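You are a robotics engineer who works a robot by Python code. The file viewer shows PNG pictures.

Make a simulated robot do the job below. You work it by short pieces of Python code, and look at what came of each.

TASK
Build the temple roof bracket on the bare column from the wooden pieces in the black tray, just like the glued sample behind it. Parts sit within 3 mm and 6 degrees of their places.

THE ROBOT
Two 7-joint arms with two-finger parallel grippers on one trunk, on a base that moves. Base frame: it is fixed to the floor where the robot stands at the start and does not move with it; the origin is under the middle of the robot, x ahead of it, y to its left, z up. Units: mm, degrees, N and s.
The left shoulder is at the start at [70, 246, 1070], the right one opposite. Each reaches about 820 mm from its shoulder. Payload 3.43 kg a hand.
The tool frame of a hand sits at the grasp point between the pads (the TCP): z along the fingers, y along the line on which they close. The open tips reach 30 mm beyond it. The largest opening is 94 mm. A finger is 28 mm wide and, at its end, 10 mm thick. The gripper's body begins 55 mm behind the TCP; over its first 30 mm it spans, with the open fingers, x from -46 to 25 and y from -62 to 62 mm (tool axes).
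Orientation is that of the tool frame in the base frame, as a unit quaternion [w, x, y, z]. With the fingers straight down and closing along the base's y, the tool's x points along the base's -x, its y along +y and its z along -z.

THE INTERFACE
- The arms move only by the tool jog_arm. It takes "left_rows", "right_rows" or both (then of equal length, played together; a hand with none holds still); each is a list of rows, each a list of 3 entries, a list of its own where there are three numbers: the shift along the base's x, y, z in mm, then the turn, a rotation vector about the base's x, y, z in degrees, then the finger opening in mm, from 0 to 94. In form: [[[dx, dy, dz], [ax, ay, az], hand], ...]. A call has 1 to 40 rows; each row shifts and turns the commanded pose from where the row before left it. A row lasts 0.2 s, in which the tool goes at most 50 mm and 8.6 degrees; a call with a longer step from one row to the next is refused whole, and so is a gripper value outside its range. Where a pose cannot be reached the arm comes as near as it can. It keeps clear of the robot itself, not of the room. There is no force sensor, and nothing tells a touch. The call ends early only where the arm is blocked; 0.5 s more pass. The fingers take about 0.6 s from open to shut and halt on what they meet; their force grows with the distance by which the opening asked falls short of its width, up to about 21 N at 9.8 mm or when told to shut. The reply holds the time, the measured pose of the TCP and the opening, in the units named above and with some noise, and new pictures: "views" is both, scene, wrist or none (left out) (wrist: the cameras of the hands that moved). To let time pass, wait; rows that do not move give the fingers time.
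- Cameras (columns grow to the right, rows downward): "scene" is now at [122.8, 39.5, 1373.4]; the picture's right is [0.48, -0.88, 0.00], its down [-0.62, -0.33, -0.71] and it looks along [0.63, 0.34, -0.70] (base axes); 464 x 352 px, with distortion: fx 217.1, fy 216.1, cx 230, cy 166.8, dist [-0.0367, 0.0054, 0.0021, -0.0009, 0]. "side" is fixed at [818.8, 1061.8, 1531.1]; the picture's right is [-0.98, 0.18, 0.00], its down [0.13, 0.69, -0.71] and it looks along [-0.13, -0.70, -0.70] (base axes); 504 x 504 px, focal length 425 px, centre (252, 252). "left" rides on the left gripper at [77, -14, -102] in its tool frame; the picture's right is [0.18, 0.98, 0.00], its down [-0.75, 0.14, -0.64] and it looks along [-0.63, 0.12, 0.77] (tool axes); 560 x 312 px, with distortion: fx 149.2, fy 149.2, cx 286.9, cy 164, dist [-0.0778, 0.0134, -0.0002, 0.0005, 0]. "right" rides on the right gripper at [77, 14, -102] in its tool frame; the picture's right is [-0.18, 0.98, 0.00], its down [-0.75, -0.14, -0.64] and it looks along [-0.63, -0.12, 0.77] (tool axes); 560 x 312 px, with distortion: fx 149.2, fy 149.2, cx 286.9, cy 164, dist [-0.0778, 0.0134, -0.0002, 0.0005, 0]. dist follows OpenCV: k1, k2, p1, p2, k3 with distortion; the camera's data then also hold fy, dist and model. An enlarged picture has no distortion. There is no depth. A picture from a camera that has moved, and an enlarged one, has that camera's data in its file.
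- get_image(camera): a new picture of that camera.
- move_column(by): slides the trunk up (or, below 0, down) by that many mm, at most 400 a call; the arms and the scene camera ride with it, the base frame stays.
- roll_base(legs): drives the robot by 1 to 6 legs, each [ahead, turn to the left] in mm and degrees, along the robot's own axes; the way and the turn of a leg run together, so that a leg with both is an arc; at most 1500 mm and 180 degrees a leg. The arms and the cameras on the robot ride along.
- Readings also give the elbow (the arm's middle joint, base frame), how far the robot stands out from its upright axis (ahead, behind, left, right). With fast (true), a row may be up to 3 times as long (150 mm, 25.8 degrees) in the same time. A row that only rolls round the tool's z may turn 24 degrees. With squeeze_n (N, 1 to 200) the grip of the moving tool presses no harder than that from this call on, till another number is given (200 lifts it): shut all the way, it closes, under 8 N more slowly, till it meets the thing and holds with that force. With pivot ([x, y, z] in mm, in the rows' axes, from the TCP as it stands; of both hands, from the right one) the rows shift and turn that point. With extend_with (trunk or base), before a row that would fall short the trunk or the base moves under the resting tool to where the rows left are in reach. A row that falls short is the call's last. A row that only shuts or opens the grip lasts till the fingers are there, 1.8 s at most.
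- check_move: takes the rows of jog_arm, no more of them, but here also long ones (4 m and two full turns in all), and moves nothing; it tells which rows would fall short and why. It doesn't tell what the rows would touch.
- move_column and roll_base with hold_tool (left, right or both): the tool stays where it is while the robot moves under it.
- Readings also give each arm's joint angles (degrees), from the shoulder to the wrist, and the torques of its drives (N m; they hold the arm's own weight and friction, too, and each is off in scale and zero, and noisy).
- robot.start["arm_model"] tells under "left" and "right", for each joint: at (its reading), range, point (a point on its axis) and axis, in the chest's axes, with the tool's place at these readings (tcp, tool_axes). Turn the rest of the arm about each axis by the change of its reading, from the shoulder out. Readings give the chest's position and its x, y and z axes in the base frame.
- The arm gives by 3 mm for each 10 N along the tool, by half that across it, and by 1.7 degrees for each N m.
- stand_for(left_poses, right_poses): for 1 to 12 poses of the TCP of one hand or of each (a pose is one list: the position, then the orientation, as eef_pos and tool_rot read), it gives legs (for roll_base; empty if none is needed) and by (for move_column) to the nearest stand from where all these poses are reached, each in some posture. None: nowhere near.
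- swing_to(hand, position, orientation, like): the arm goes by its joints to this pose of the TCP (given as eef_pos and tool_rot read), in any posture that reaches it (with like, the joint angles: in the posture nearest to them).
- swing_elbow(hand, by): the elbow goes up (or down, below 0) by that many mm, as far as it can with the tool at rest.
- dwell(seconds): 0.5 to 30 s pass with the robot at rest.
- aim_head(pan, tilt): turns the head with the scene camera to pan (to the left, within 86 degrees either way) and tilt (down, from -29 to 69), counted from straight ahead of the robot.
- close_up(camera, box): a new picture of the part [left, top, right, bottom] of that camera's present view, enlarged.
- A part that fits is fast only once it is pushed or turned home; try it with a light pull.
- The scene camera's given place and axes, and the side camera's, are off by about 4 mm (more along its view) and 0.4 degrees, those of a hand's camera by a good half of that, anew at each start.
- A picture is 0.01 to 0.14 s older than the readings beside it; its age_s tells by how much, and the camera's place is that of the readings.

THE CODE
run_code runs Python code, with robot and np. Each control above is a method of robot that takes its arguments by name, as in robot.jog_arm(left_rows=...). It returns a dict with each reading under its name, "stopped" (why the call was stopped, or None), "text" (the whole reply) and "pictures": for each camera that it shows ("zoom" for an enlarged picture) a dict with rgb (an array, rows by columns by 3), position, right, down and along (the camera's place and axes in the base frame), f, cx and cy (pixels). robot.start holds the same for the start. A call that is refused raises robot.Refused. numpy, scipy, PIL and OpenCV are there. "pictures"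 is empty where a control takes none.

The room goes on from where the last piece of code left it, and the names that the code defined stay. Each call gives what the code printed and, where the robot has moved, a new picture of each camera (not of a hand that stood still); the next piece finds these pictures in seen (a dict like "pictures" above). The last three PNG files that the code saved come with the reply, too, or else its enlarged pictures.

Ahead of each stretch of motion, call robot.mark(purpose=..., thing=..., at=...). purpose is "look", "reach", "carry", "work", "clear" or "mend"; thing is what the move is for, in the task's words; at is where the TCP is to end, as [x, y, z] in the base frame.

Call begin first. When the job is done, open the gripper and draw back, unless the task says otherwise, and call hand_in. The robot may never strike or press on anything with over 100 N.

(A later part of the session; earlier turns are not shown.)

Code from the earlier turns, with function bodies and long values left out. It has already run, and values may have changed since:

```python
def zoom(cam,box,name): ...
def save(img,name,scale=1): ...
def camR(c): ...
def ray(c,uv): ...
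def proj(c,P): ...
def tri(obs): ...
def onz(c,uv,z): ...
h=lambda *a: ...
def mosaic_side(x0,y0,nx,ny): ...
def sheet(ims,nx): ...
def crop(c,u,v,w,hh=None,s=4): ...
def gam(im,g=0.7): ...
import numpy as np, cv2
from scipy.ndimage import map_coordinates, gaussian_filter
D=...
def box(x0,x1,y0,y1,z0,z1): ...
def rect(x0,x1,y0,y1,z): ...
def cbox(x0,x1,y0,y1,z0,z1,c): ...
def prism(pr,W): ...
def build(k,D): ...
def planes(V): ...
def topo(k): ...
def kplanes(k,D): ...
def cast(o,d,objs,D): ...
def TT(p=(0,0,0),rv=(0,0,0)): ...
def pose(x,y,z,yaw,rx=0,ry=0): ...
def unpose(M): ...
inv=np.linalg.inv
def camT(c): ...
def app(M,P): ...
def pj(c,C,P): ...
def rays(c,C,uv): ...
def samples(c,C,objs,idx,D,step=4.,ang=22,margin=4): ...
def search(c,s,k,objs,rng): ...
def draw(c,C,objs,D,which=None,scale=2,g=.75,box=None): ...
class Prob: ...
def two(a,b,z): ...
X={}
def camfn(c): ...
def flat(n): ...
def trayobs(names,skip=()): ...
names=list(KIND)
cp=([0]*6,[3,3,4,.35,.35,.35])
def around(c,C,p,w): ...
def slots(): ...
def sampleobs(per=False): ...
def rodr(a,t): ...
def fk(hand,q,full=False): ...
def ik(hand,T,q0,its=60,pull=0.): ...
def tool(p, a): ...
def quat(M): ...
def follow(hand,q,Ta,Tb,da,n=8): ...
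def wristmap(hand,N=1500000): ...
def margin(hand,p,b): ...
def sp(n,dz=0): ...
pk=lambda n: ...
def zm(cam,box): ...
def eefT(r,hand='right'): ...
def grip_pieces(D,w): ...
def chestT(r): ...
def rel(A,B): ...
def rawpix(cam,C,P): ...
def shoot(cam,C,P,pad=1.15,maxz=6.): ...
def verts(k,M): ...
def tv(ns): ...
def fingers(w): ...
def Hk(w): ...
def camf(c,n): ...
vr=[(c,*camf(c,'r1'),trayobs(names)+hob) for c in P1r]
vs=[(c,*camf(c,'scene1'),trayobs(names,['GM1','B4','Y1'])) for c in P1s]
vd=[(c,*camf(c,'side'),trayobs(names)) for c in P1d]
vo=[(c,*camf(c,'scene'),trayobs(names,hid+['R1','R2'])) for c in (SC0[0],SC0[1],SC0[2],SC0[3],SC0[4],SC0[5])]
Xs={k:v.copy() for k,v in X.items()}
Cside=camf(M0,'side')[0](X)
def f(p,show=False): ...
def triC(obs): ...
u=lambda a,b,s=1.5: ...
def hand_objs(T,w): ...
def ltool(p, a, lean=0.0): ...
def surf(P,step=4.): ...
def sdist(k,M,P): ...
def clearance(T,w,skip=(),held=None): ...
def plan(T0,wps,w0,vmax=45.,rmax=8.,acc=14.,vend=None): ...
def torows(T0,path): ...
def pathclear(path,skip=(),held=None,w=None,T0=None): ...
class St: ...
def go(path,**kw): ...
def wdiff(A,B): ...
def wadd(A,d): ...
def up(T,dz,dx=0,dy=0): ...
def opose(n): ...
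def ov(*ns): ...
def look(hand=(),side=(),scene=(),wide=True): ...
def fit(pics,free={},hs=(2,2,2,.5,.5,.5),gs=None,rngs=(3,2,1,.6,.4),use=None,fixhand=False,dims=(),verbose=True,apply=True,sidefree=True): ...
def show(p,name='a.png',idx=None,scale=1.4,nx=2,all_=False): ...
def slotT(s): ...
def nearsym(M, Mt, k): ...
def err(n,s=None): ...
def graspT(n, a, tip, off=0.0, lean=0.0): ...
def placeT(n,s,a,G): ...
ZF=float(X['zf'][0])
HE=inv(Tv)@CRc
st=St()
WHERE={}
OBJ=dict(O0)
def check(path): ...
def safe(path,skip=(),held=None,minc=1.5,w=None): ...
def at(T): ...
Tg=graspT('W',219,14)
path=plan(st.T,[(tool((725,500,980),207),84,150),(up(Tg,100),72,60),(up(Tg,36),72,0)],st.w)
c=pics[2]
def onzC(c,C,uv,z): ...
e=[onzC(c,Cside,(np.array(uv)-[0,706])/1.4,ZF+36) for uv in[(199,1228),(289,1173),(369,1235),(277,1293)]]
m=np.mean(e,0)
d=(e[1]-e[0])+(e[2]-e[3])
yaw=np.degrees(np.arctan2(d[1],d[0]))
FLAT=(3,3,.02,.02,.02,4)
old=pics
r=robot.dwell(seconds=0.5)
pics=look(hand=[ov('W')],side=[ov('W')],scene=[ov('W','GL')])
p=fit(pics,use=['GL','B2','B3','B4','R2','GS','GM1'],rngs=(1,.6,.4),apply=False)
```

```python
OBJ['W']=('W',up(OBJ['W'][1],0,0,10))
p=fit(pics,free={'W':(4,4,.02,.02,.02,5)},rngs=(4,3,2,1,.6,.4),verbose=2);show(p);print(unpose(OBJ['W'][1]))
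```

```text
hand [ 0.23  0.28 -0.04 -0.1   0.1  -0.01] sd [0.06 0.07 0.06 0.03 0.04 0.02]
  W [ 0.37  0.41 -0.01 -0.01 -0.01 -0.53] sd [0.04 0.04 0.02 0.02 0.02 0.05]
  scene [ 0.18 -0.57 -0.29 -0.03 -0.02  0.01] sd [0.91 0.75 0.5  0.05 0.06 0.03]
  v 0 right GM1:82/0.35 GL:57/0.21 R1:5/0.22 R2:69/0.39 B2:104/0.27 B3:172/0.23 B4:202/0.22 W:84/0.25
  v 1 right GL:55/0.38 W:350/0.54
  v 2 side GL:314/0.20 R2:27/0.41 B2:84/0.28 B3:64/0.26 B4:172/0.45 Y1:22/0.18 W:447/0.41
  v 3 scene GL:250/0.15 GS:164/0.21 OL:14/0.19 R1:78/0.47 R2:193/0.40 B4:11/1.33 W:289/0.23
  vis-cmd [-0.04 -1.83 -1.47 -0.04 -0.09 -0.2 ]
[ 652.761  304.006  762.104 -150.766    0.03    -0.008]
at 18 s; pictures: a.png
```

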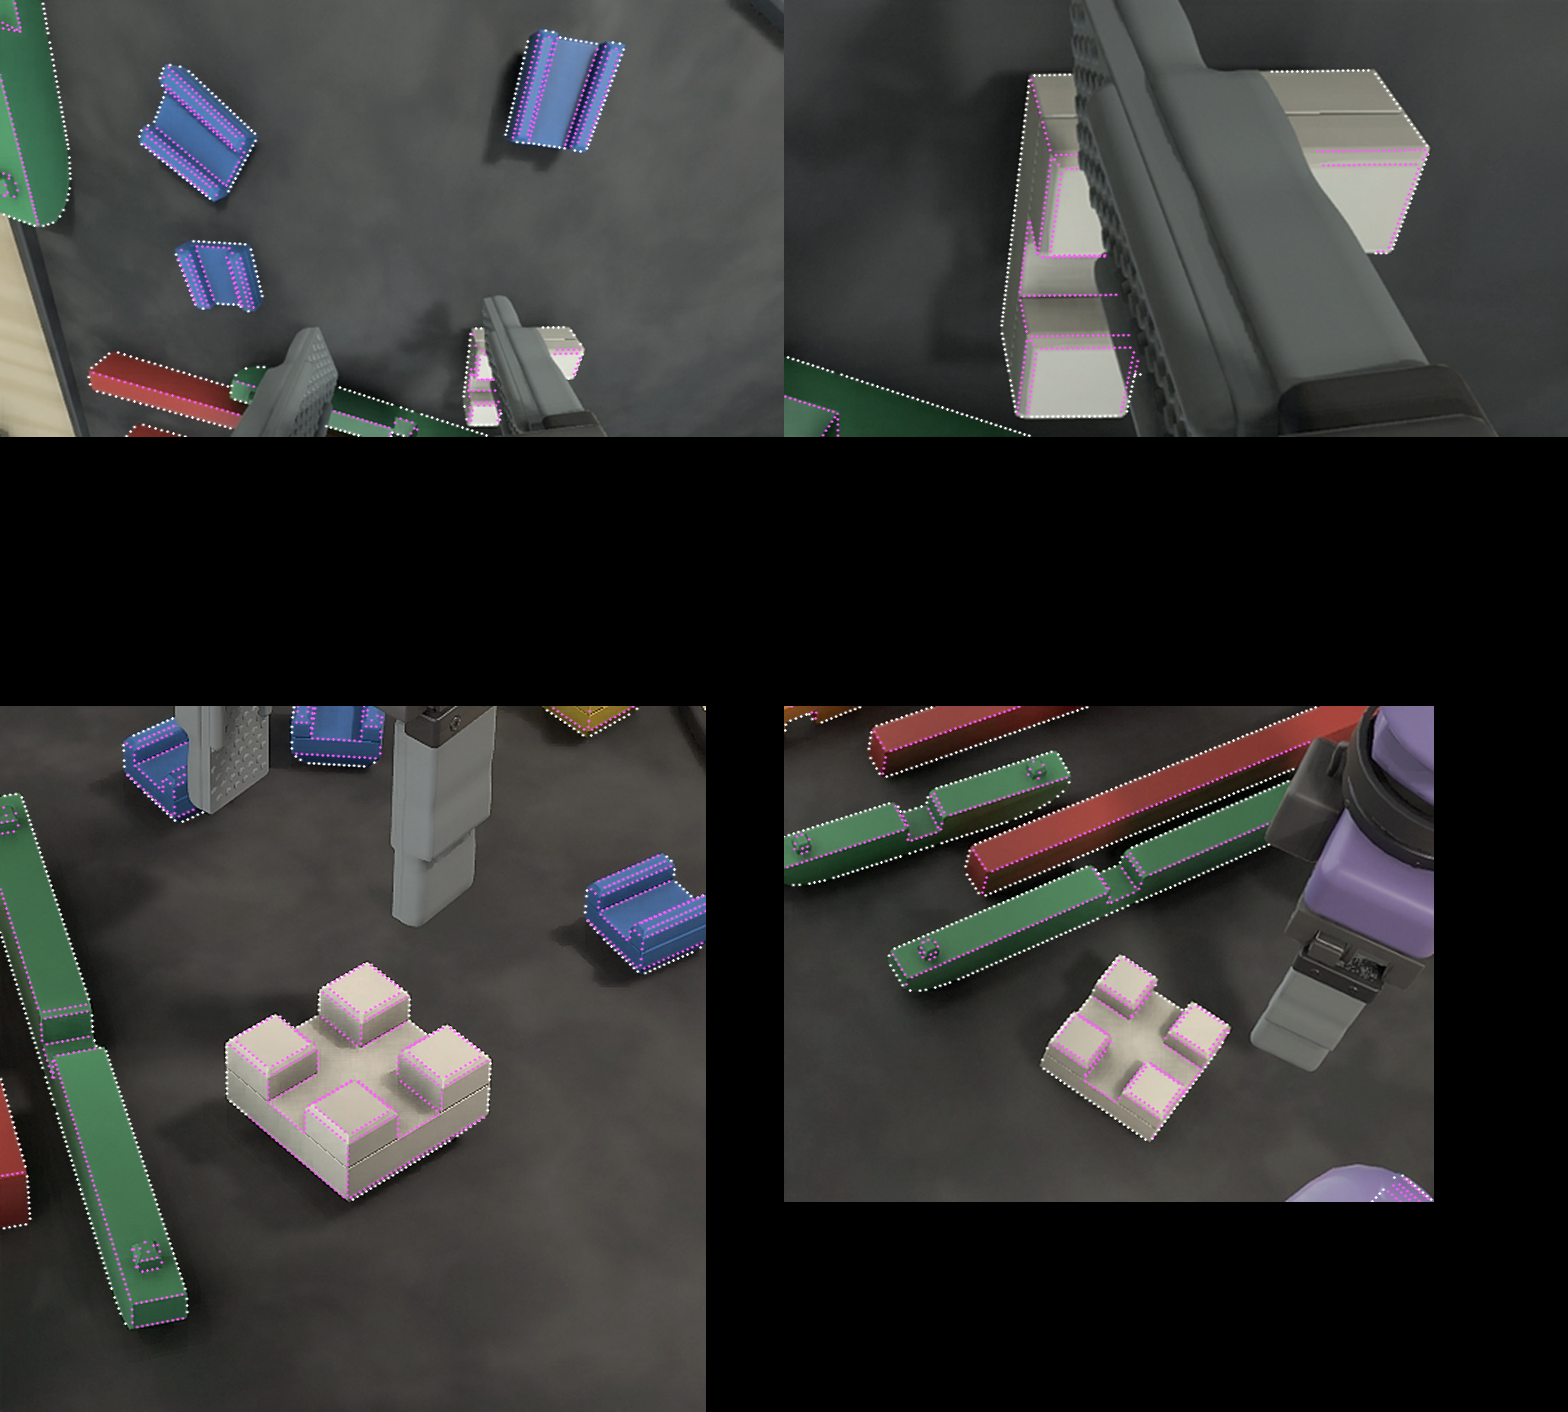

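```python
Tg=graspT('W',209,14)
path=plan(st.T,[(up(Tg,33),72,0)],st.w,vmax=30,acc=10)
safe(path)
robot.mark(purpose='reach',thing='white cap block',at=at(Tg))
go(path)
pics=look(hand=[ov('W')],side=[ov('W')])
p=fit(pics,free={'W':(1,1,.02,.02,.02,1)},verbose=2);show(p,all_=True)
print(wdiff(st.T,graspT('W',209,14)))
```

```text
6 {'fing': (11.4, 'W', 3), 'body': (30.0, 'B1', 0)} every row is in reach
rows 6 t 19.8 read-cmd [-0.7  -1.54  0.92  0.19 -0.13  0.  ] w 71.9 q [133.2, 24.8, -26.5, 132.1, -50.2, 6.2, -3.0] chest z 1209.9
  hand [ 2.32 -0.51 -0.93 -0.12  0.28  0.02] sd [0.08 0.08 0.09 0.04 0.06 0.04]
  W [ 0.11  0.11  0.    0.   -0.   -0.05] sd [0.05 0.06 0.02 0.02 0.02 0.06]
  v 0 right GL:137/0.16 R1:4/0.30 R2:93/0.28 B2:102/0.35 B3:26/0.65 W:208/0.25
  v 1 right GL:21/0.10 W:692/0.41
  v 2 side GL:301/0.19 R2:21/0.45 B2:67/0.24 B4:176/0.48 W:350/0.33
  vis-cmd [ 2.28 -2.34 -2.41 -0.18  0.2  -0.18]
[ -2.212   0.624 -32.065   0.124  -0.277  -0.069]
at 20 s; pictures: scene, right, side, a.png
```

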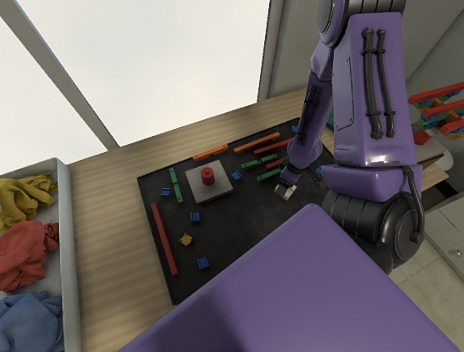

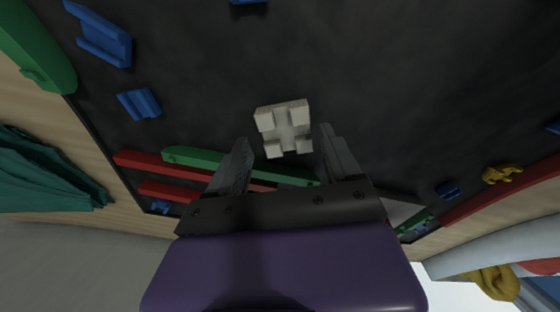

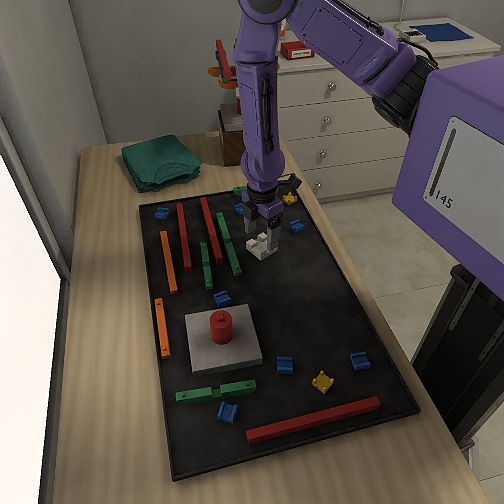

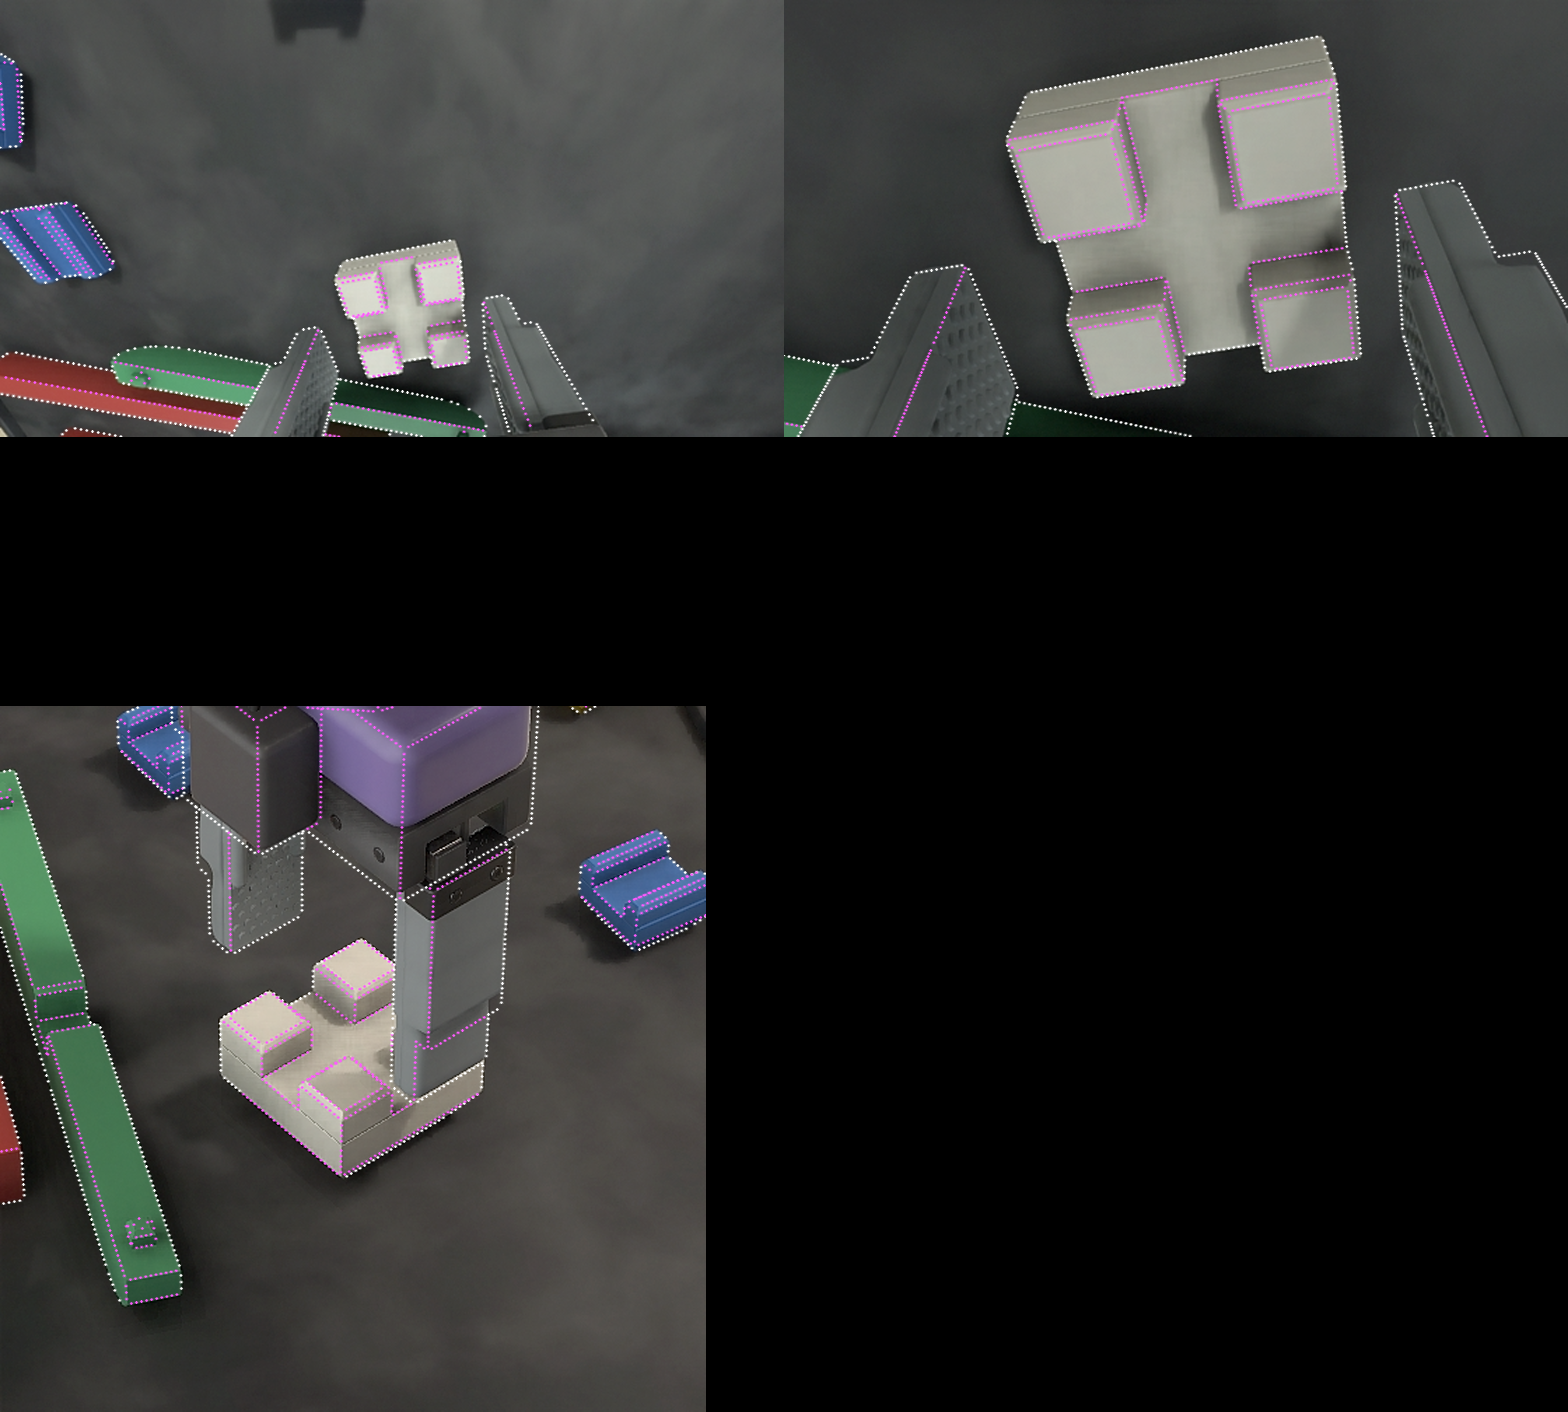

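```python
def grasp(n,Tg,wg,w=None):
    path=plan(st.T,[(Tg,w or st.w,0)],st.w,vmax=14,acc=7,vend=4)
    safe(path,minc=1.0)
    path+=[(Tg,wg)]
    robot.mark(purpose='reach',thing=NAME(n),at=at(Tg))
    go(path)
    st.held=n;st.G=inv(st.T)@OBJ[n][1]
def NAME(n):
    return {'W':'white cap block','GL':'long green arm','OL':'long orange arm','OS':'short orange arm'}.get(n) or {'G':'short green arm','B':'blue block','Y':'yellow block','R':'red beam'}[n[0]]
def gtxt(): 
    M=st.G@TT((0,0,0),(180,0,0));return rel(np.eye(4),M).round(2)
Tg=graspT('W',209,14);Wbefore=OBJ['W'][1].copy()
grasp('W',Tg,50)
pics=look(hand=[ov('W')],side=[ov('W')])
p=fit(pics,gs=(2,2,2,1,1,1),verbose=2);show(p,all_=True)
print('G',gtxt(),'moved',wdiff(Wbefore,opose('W')))
```

```text
5 {'fing': (7.1, 'W', 1), 'body': (30.0, 'B1', 0)} every row is in reach
rows 6 t 21.7 read-cmd [ 0.41 -1.56  2.69 -0.15 -0.38 -0.04] w 55.6 q [123.7, 22.9, -23.6, 128.5, -48.6, 13.0, -4.5] chest z 1209.9
  hand [ 1.29  1.17  1.23 -0.26  0.1  -0.06] sd [0.11 0.27 0.27 0.06 0.16 0.09]
  grip [ 1.22  0.04 -0.38 -0.1   0.18  0.39] sd [0.07 0.07 0.09 0.11 0.09 0.05]
  v 0 right GL:97/0.17 R2:19/0.32 B2:47/0.31 W:240/0.29
  v 1 right GL:38/0.41 W:661/0.55
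  v 2 side GL:300/0.20 R2:21/0.46 B2:64/0.21 B4:176/0.46 W:265/0.35
  vis-cmd [ 3.57 -1.17 -1.18 -0.44  0.3  -0.23]
G [ 1.22 -0.04 44.38 -0.07 -0.18 -0.39] moved [ 0.167  0.338  0.856 -0.083 -0.011  0.334]
at 22 s; pictures: scene, right, side, a.png
```

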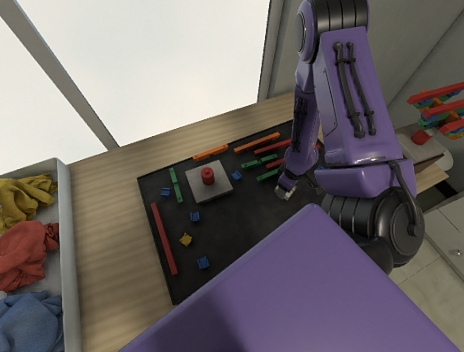

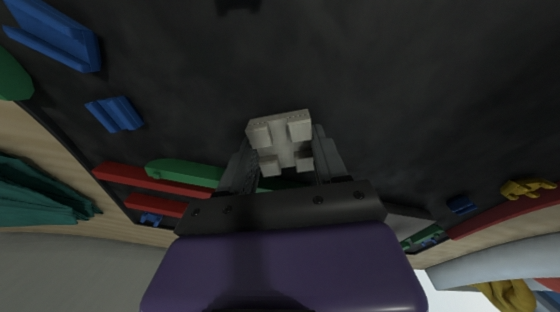

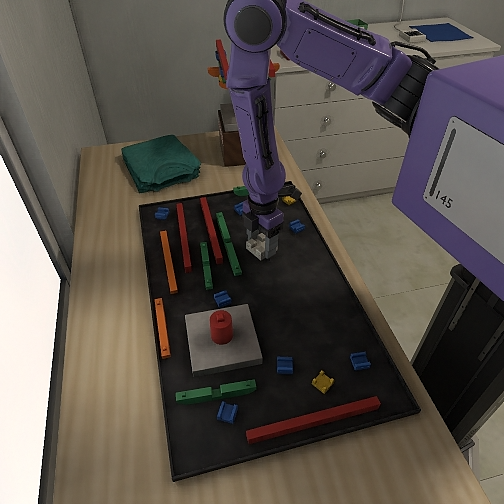

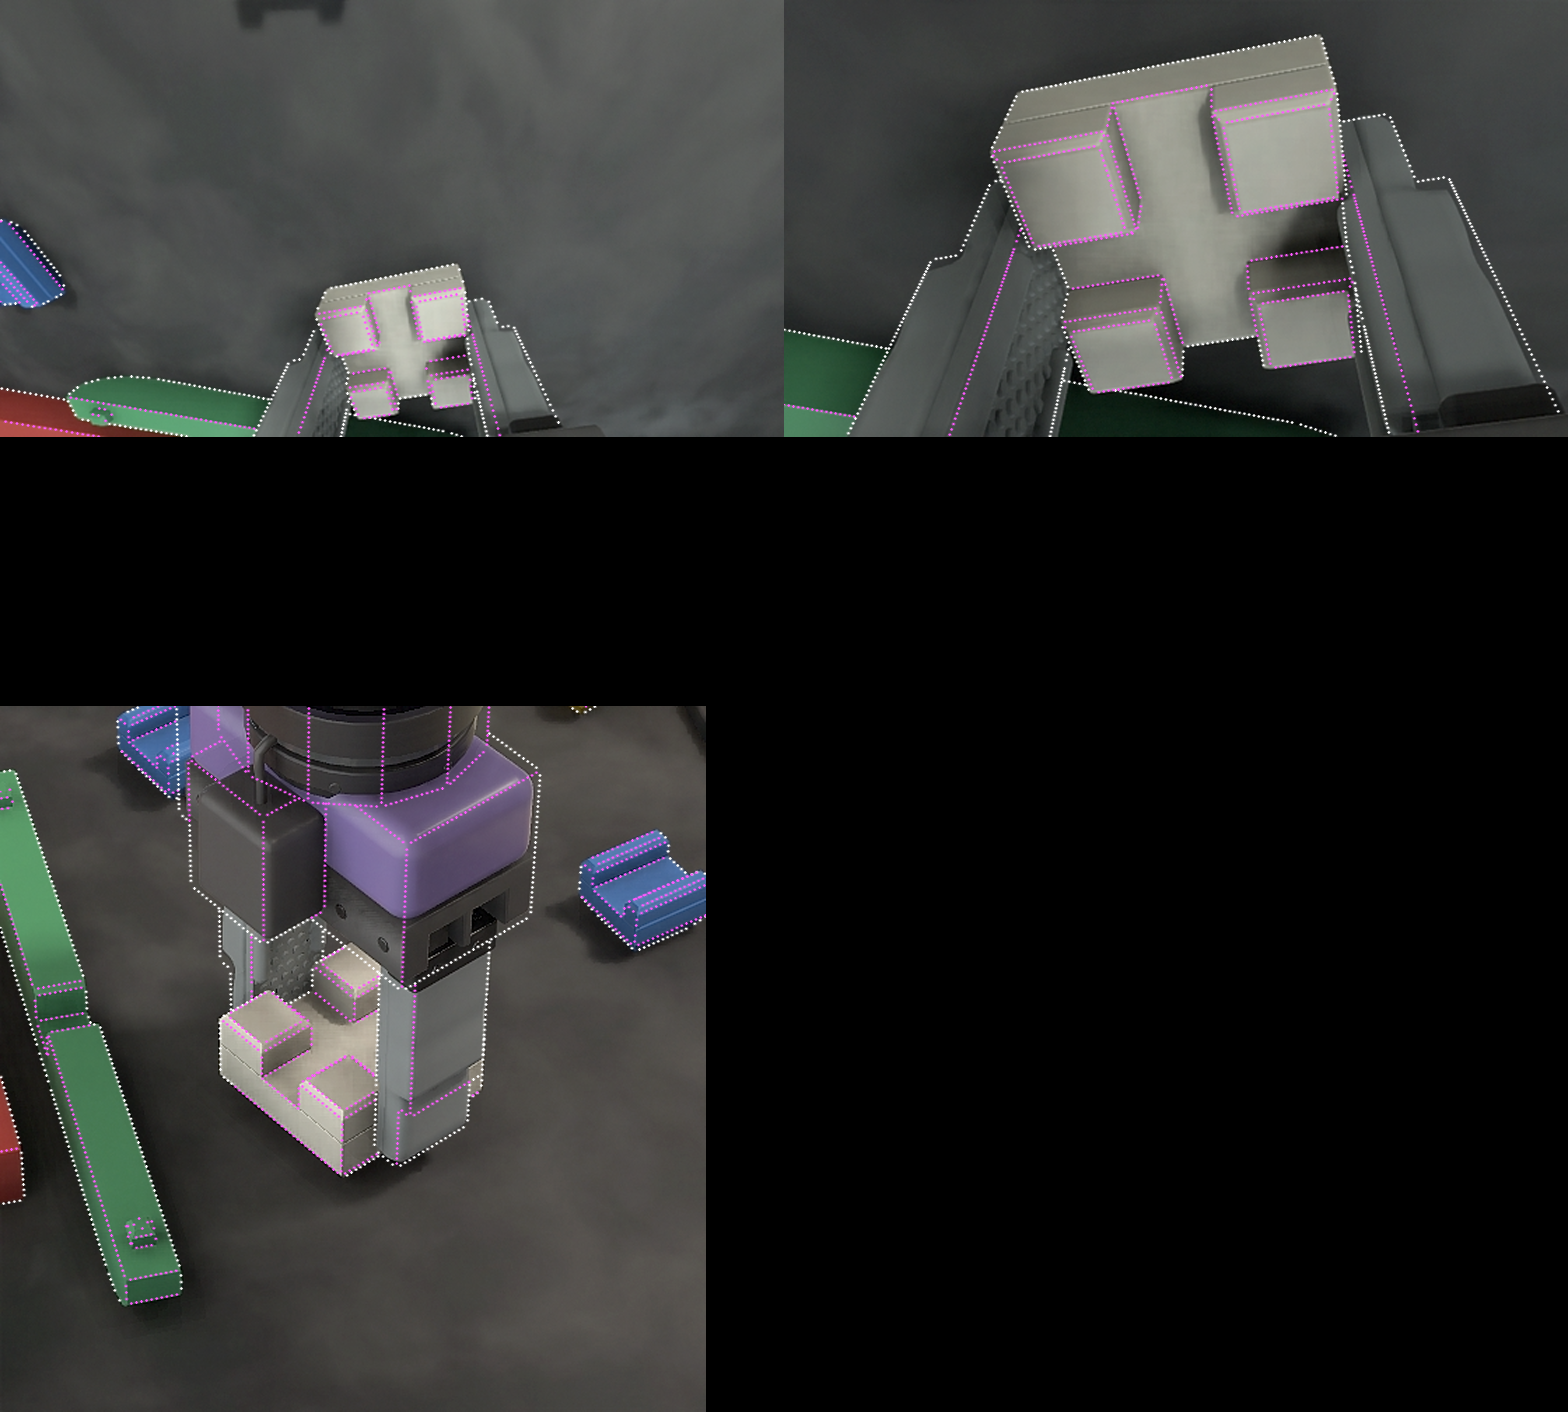

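```python
KEEP=[(pics,st.T.copy(),st.G.copy())]
def setgamma(pics,g):
    for c in pics: c['flt']=gaussian_filter((255*(c['rgb']/255.)**g*(1 if g==1 else 1.6)).astype(np.float32),(.7,.7,0))
for g in(1,1.5,2.2):
    setgamma(pics,g);print('gamma',g)
    p=fit(pics,gs=(2,2,2,1,1,1),rngs=(.6,.4,.4),apply=False,verbose=2);print(wdiff(Wbefore,p.T@p.G))
    for vi,idx,a,r in p.A:
        if a['sil'].sum()>30: print('    ',vi,p.names[idx],'sil mean',np.median(a['r'][a['sil']]).round(2),end=';')
    print()
setgamma(pics,1)
D2=dict(D)
p=fit(pics,gs=(2,2,2,1,1,1),rngs=(.6,.4,.4,.4),apply=False,verbose=2,dims=['wa','wz1','wz2','wz3','ws','wc']);print({k:round(D[k],2) for k in D if k[0]=='w'},wdiff(Wbefore,p.T@p.G))
save(p.show(1,scale=3,which=[p.names.index('W')]),'a.png');D.update(D2)
```

```text
gamma 1
  hand [ 0.04  0.17  0.14 -0.02  0.07 -0.05] sd [0.11 0.26 0.27 0.06 0.15 0.09]
  grip [ 0.02  0.    0.02  0.01 -0.04  0.  ] sd [0.07 0.07 0.09 0.11 0.09 0.05]
  v 0 right GL:97/0.15 R2:19/0.25 B2:46/0.31 W:239/0.29
  v 1 right GL:38/0.35 W:657/0.53
  v 2 side GL:300/0.20 R2:21/0.46 B2:63/0.23 B4:176/0.46 W:269/0.34
[ 0.13   0.476  1.018 -0.136  0.095  0.293]
     0 GL sil mean 0.11;     0 W sil mean 0.1;     1 W sil mean 0.11;     2 GL sil mean 0.17;     2 B4 sil mean 0.2;     2 W sil mean -0.09;
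gamma 1.5
  hand [ 0.05  0.23  0.34 -0.    0.14 -0.1 ] sd [0.11 0.26 0.27 0.06 0.15 0.09]
  grip [-0.01 -0.   -0.05  0.   -0.08  0.  ] sd [0.07 0.07 0.09 0.11 0.08 0.05]
  v 0 right GL:85/0.20 R2:19/0.32 B2:43/0.45 W:240/0.28
  v 1 right GL:31/0.38 W:645/0.54
  v 2 side GL:301/0.24 R2:21/0.62 B2:63/0.28 B4:175/0.49 W:268/0.37
[ 0.118  0.573  1.154 -0.125  0.195  0.242]
     0 GL sil mean 0.25;     0 W sil mean 0.16;     1 W sil mean 0.13;     2 GL sil mean 0.24;     2 B4 sil mean 0.29;     2 W sil mean -0.05;
gamma 2.2
  hand [-0.02  0.11  0.31  0.05  0.04 -0.07] sd [0.11 0.28 0.28 0.07 0.17 0.1 ]
  grip [-0.05 -0.03 -0.09 -0.09 -0.1   0.02] sd [0.07 0.07 0.09 0.11 0.08 0.06]
  v 0 right GL:84/0.26 R2:19/0.64 B2:39/0.56 W:234/0.28
  v 1 right GL:25/0.59 W:609/0.50
  v 2 side GL:273/0.26 R2:21/0.87 B2:63/0.34 B4:167/0.41 W:263/0.37
[ 0.146  0.534  1.079 -0.003  0.156  0.286]
     0 GL sil mean 0.4;     0 W sil mean 0.22;     1 W sil mean 0.14;     2 GL sil mean 0.27;     2 W sil mean -0.02;
  hand [-0.23  0.    0.35  0.07  0.04  0.03] sd [0.23 0.3  0.33 0.1  0.16 0.11]
  grip [-0.21  0.05 -0.31  0.02  0.02  0.01] sd [0.16 0.08 0.37 0.11 0.1  0.05]
  v 0 right GL:97/0.16 R2:19/0.24 B2:46/0.34 W:240/0.29
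  v 1 right GL:39/0.35 W:657/0.52
  v 2 side GL:300/0.20 R2:21/0.46 B2:65/0.23 B4:176/0.46 W:258/0.37
{'wa': np.float64(28.07), 'wt': 7.0, 'wz1': np.float64(10.98), 'wz2': np.float64(23.92), 'wz3': np.float64(36.07), 'ws': np.float64(8.55), 'wc': np.float64(1.49)} [ 0.116  0.458  0.899 -0.015 -0.004  0.375]
at 22 s; pictures: a.png
```

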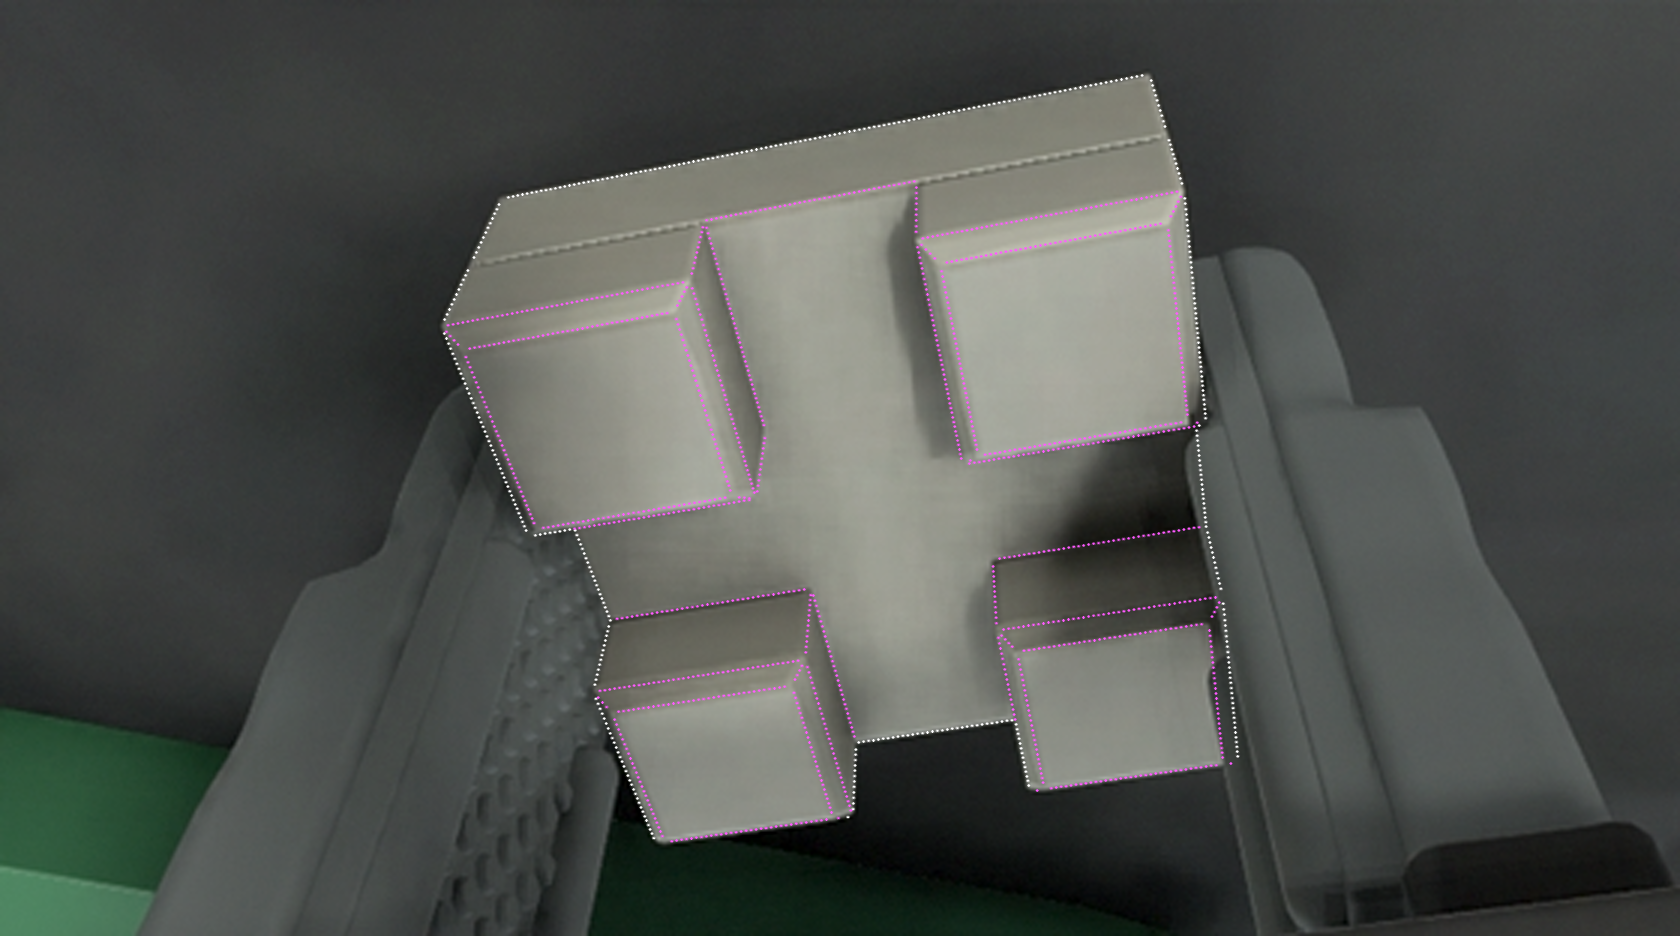

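```python
def carry(n,s,a,hover,lift=60,over=45,via=(),r1=50,r2=30):
    Tp=placeT(n,s,a,st.G);WHERE[n]=s
    wps=[(up(st.T,lift),st.w,r1)]+[(T,st.w,r) for T,r in via]+[(up(Tp,over),st.w,r2),(up(Tp,hover),st.w,0)]
    path=plan(st.T,wps,st.w,vmax=42,acc=11,vend=7)
    safe(path,held=(n,st.G),w=st.wr,minc=1.5)
    robot.mark(purpose='carry',thing=NAME(n),at=at(Tp))
    go(path)
carry('W','W',272,15,lift=90,over=55)
st.sc=seen['scene']
pics=look(hand=[ov('W'),ov('C','P')],side=[ov('W','C')],scene=[ov('W','C','P')])
p=fit(pics,hs=(3,3,3,.5,.5,.5),gs=(.5,.5,.5,.3,.3,.3),rngs=(5,3,2,1,.6,.4),verbose=2);show(p,nx=3)
print('G',gtxt(),'err',err('W'))
```

```text
16 {'fing': (21.1, 'tray', 0), 'body': (30.0, 'B1', 0), 'held': (5.0, 'C', 15)} every row is in reach
rows 16 t 25.4 read-cmd [ 0.4  -0.23  0.74  0.03 -0.17  0.05] w 56.0 q [128.7, 17.8, 19.4, 109.2, -41.9, -38.9, -21.3] chest z 1209.9
  hand [-0.33  0.3  -0.71  0.33  0.14  0.25] sd [0.05 0.08 0.07 0.04 0.02 0.02]
  grip [ 0.03  0.05 -0.05 -0.04 -0.   -0.1 ] sd [0.05 0.05 0.06 0.09 0.07 0.04]
  scene [-0.2  -0.55 -0.2  -0.03  0.02 -0.01] sd [0.67 0.69 0.36 0.05 0.05 0.03]
  v 0 right GM2:11/0.33 OS:180/0.16 R3:40/0.35 B5:99/0.43 B6:59/0.29 B7:70/0.32 B8:16/0.37 Y2:22/0.43 W:229/0.27 C:30/0.33 P:108/0.51
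  v 1 right GM2:28/0.20 OS:108/0.29 B6:89/0.33 B8:67/0.39 W:622/0.45 C:14/1.34 P:67/0.54
  v 2 right OS:229/0.21 B5:45/0.63 B6:76/0.20 Y2:22/0.28 W:258/0.24 C:30/0.44 P:146/0.72
  v 3 side W:437/0.48 C:54/0.74 P:177/0.66
  v 4 scene GS:34/0.23 GM2:165/0.11 OL:10/0.11 OS:11/0.06 B5:121/0.21 W:109/0.37 C:23/0.37 P:238/0.55
  vis-cmd [ 3.24 -0.87 -1.88 -0.13 -0.12  0.01]
G [ 1.26 -0.09 44.43 -0.11 -0.18 -0.29] err [-0.362  0.542 14.232  0.334  0.163  0.145]
at 25 s; pictures: scene, right, side
```

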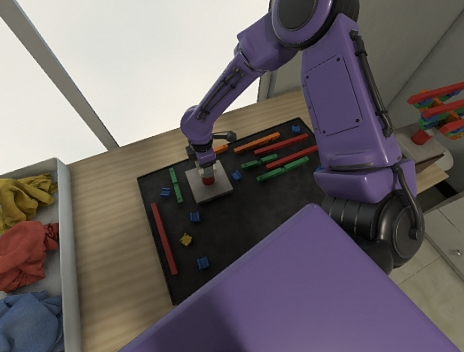

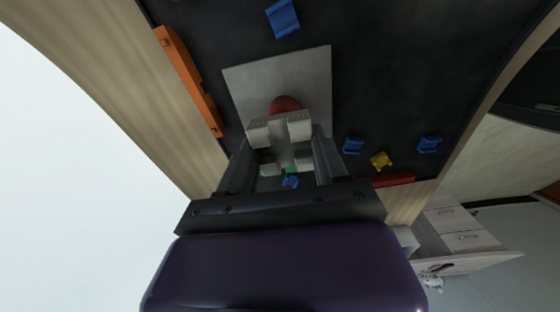

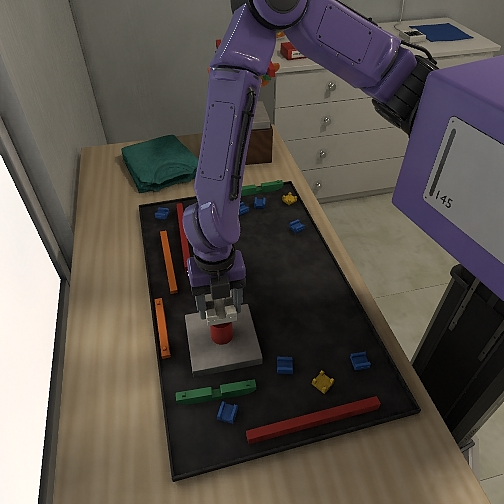

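View /workdir/runs/start0/a.png

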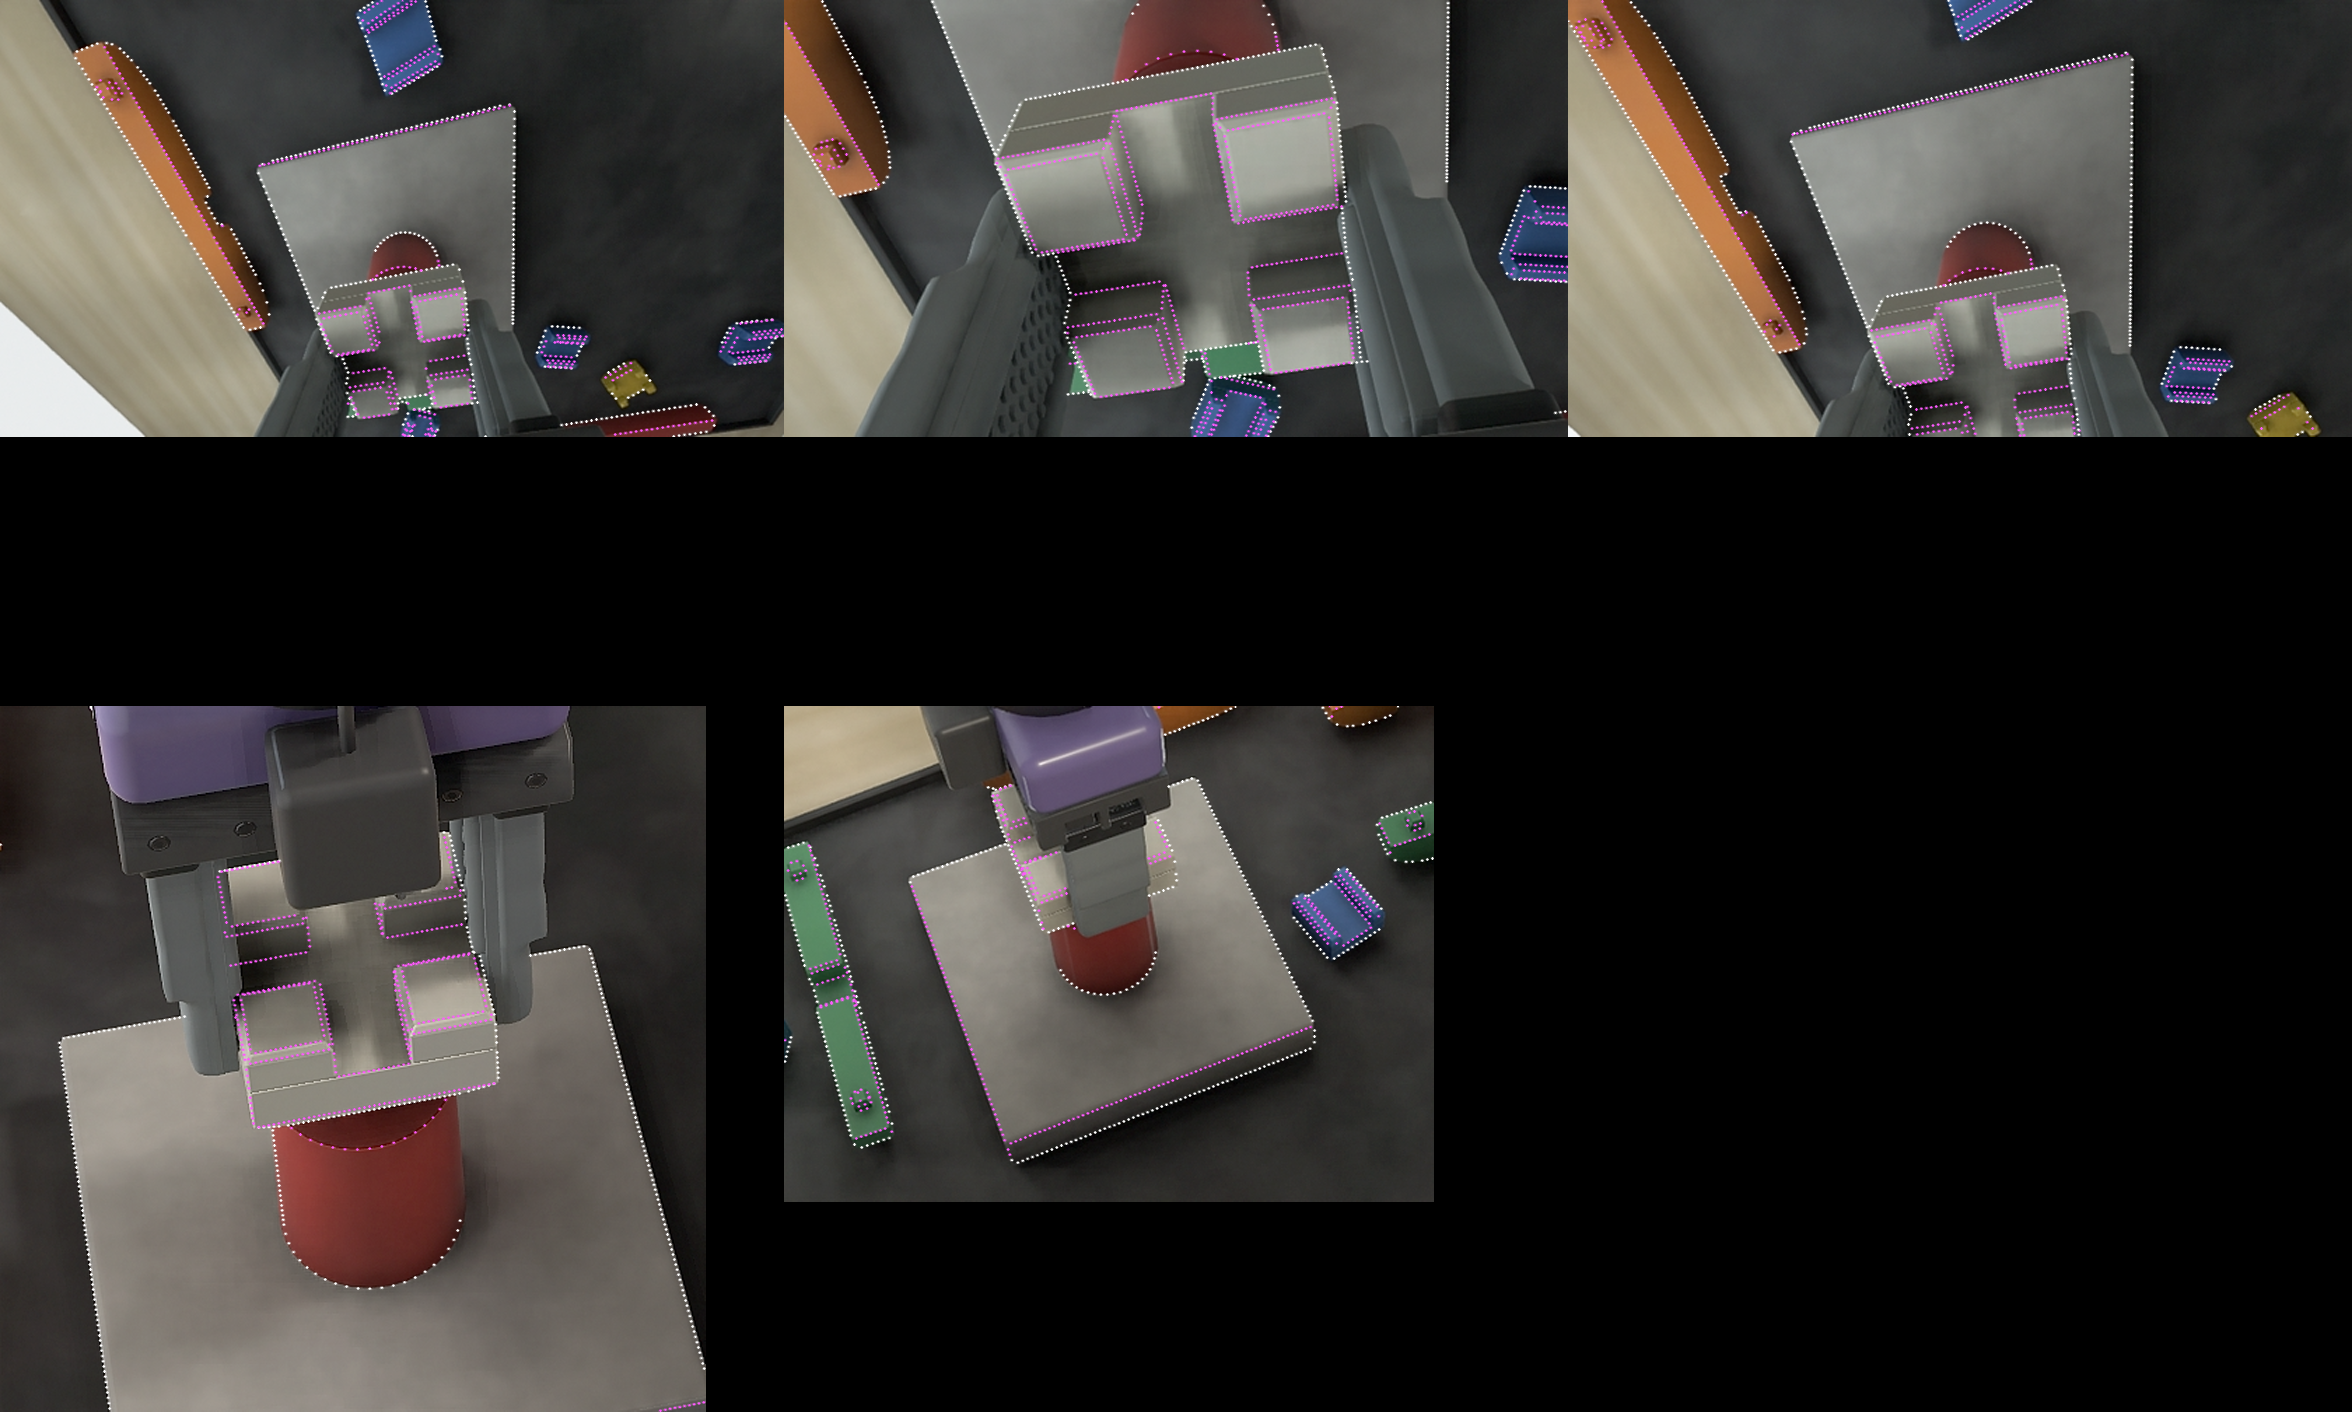

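```python
src=open('vis.py').read()
src=src.replace("va=(Ia==idx)&(np.abs(Ta-dist)<.6);vb=(Ib==idx)&(np.abs(Tb-dist)<.6)\n    vis=(va|vb)&(np.minimum(Ta,Tb)>dist-.8)",
 "tl=2.5 if k=='C' else .6;va=(Ia==idx)&(np.abs(Ta-dist)<tl);vb=(Ib==idx)&(np.abs(Tb-dist)<tl)\n    vis=(va|vb)&(np.minimum(Ta,Tb)>dist-tl-.2)&(P[:,2]>FLOOR[0])")
src=src.replace("EXTRA={}\nTOPO={}","")
open('vis2.py','w').write(src)
FLOOR=[ZF+1.6];Dk=dict(D);exec(src);D.clear();D.update(Dk)
cur=pics;Tc=st.T.copy();Gc=st.G.copy()
X['h2']=np.zeros(6);X['g2']=np.zeros(6);X['W'][:]=Xs['W']
Tf=lambda X:wadd(Tc,X['h2'])
nb=[n for n in names if n!='W']
ob2=trayobs(nb)+[('W',lambda X:Tf(X)@Gc@TT(X['g2'][:3],X['g2'][3:]),['h2','g2'],1)]+[(k,Tf,['h2'],0) for k,_ in hand_objs(Tc,56)]
v2=[(c,lambda X:Tf(X)@HE,['h2'],ob2) if c['cam']=='right' else (c,*camf(c,'side' if c['cam']=='side' else 'scene2'),ob2) for c in cur]
X['scene2']=X['scene1'].copy()
def lowP(vs): return [(c,cf,cd,[(k,f,d,(0.05 if k=='P' else u)) for k,f,d,u in ob]) for c,cf,cd,ob in vs]
allv=lowP(vd+vr+vs+vo+v2)
dd=['RH','RW','ch','cr','H','bz3','bz2','bz1','wz3','wz2','qh','cqh','d1','d2','d3','h1','h2','e0','nd','nc','cqc']
pri=dict(side=(X['side'].copy(),[.02,.02,.02,.3,.3,.001]),scene=([0]*6,[4,4,5,.4,.4,.4]),scene1=cp,scene2=cp,r1=([0]*6,[2,2,2,.25,.25,.25]),g2=(0,1),h2=(0,2))
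pri['side']=(X['side'].copy(),[1,1,1,.2,.2,.2]);pri['C']=(np.array([788,551.7,2.05]),[.3,.3,3])
pri.update({'D'+k:(D[k],.5) for k in dd});pri['DH']=(24,.001)
Xold={k:v.copy() for k,v in X.items()};Dold=dict(D)
pb=Prob(X,names+['side','scene','scene1','scene2','r1','zf','h2','g2'],allv,pri,dd);pb.run([3,2.5,2.5])
print({k:round(float(D[k]),2) for k in dd})
for n in ['C','P','zf','side','h2','g2','B5','OS','GM2','GL']: print(n,X[n],(X[n]-Xold.get(n,0)).round(2),pb.sd[n].round(2))
for vi,idx,a,r in pb.A:
    if allv[vi][3][idx][0]=='C': print(vi,allv[vi][0]['cam'],len(a['r']),np.median(np.abs(a['r'])).round(2),end=' | ')
save(sheet([pb.show(5,scale=3,box=(120,120,400,400)),pb.show(len(allv)-2,scale=3,box=(120,180,400,460))],2),'a.png')
```

```text
{'RH': 21.76, 'RW': 15.85, 'ch': 79.98, 'cr': 22.08, 'H': 24.0, 'bz3': 22.02, 'bz2': 14.17, 'bz1': 7.31, 'wz3': 35.87, 'wz2': 23.97, 'qh': 5.74, 'cqh': 9.86, 'd1': 6.3, 'd2': 14.88, 'd3': 28.01, 'h1': 7.44, 'h2': 3.03, 'e0': 9.91, 'nd': 12.16, 'nc': 1.4, 'cqc': 2.29}
C [787.968 551.78    1.439] [-0.01  0.02 -0.16] [0.29 0.28 0.65]
P [787.887 551.474   1.976] [-0.21  0.08 -0.07] [0.3  0.3  0.12]
zf [763.512] [1.4] [0.8]
side [-0.411 -0.64   2.627 -0.188 -0.015  0.044] [ 0.06 -0.34  1.01  0.02 -0.01  0.03] [0.7  0.6  0.58 0.01 0.06 0.06]
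h2 [ 0.003  0.199  1.178 -0.03   0.013 -0.037] [ 0.    0.2   1.18 -0.03  0.01 -0.04] [0.29 0.29 0.79 0.05 0.03 0.08]
g2 [ 0.079  0.014  0.213  0.024 -0.004 -0.014] [ 0.08  0.01  0.21  0.02 -0.   -0.01] [0.06 0.05 0.08 0.09 0.08 0.04]
B5 [ 772.856  447.688 -165.067] [ 0.06  0.23 -0.05] [0.35 0.29 0.16]
OS [910.017 503.779  94.117] [-0.26 -0.01  0.  ] [0.31 0.34 0.08]
GM2 [814.913 669.896 179.905] [ 0.05 -0.27 -0.02] [0.3  0.29 0.08]
GL [734.441 268.836  94.115] [ 0.1   0.61 -0.02] [0.52 0.3  0.08]
5 side 179 0.4 | 6 side 189 0.47 | 13 right 132 0.37 | 14 right 115 0.3 | 15 right 6 0.24 | 19 scene 125 0.36 | 20 scene 131 0.42 | 23 scene 120 0.41 | 28 right 35 0.42 | 29 right 29 1.42 | 30 right 37 0.48 | 31 side 77 1.11 | 32 scene 38 0.64 |
at 25 s; pictures: a.png
```

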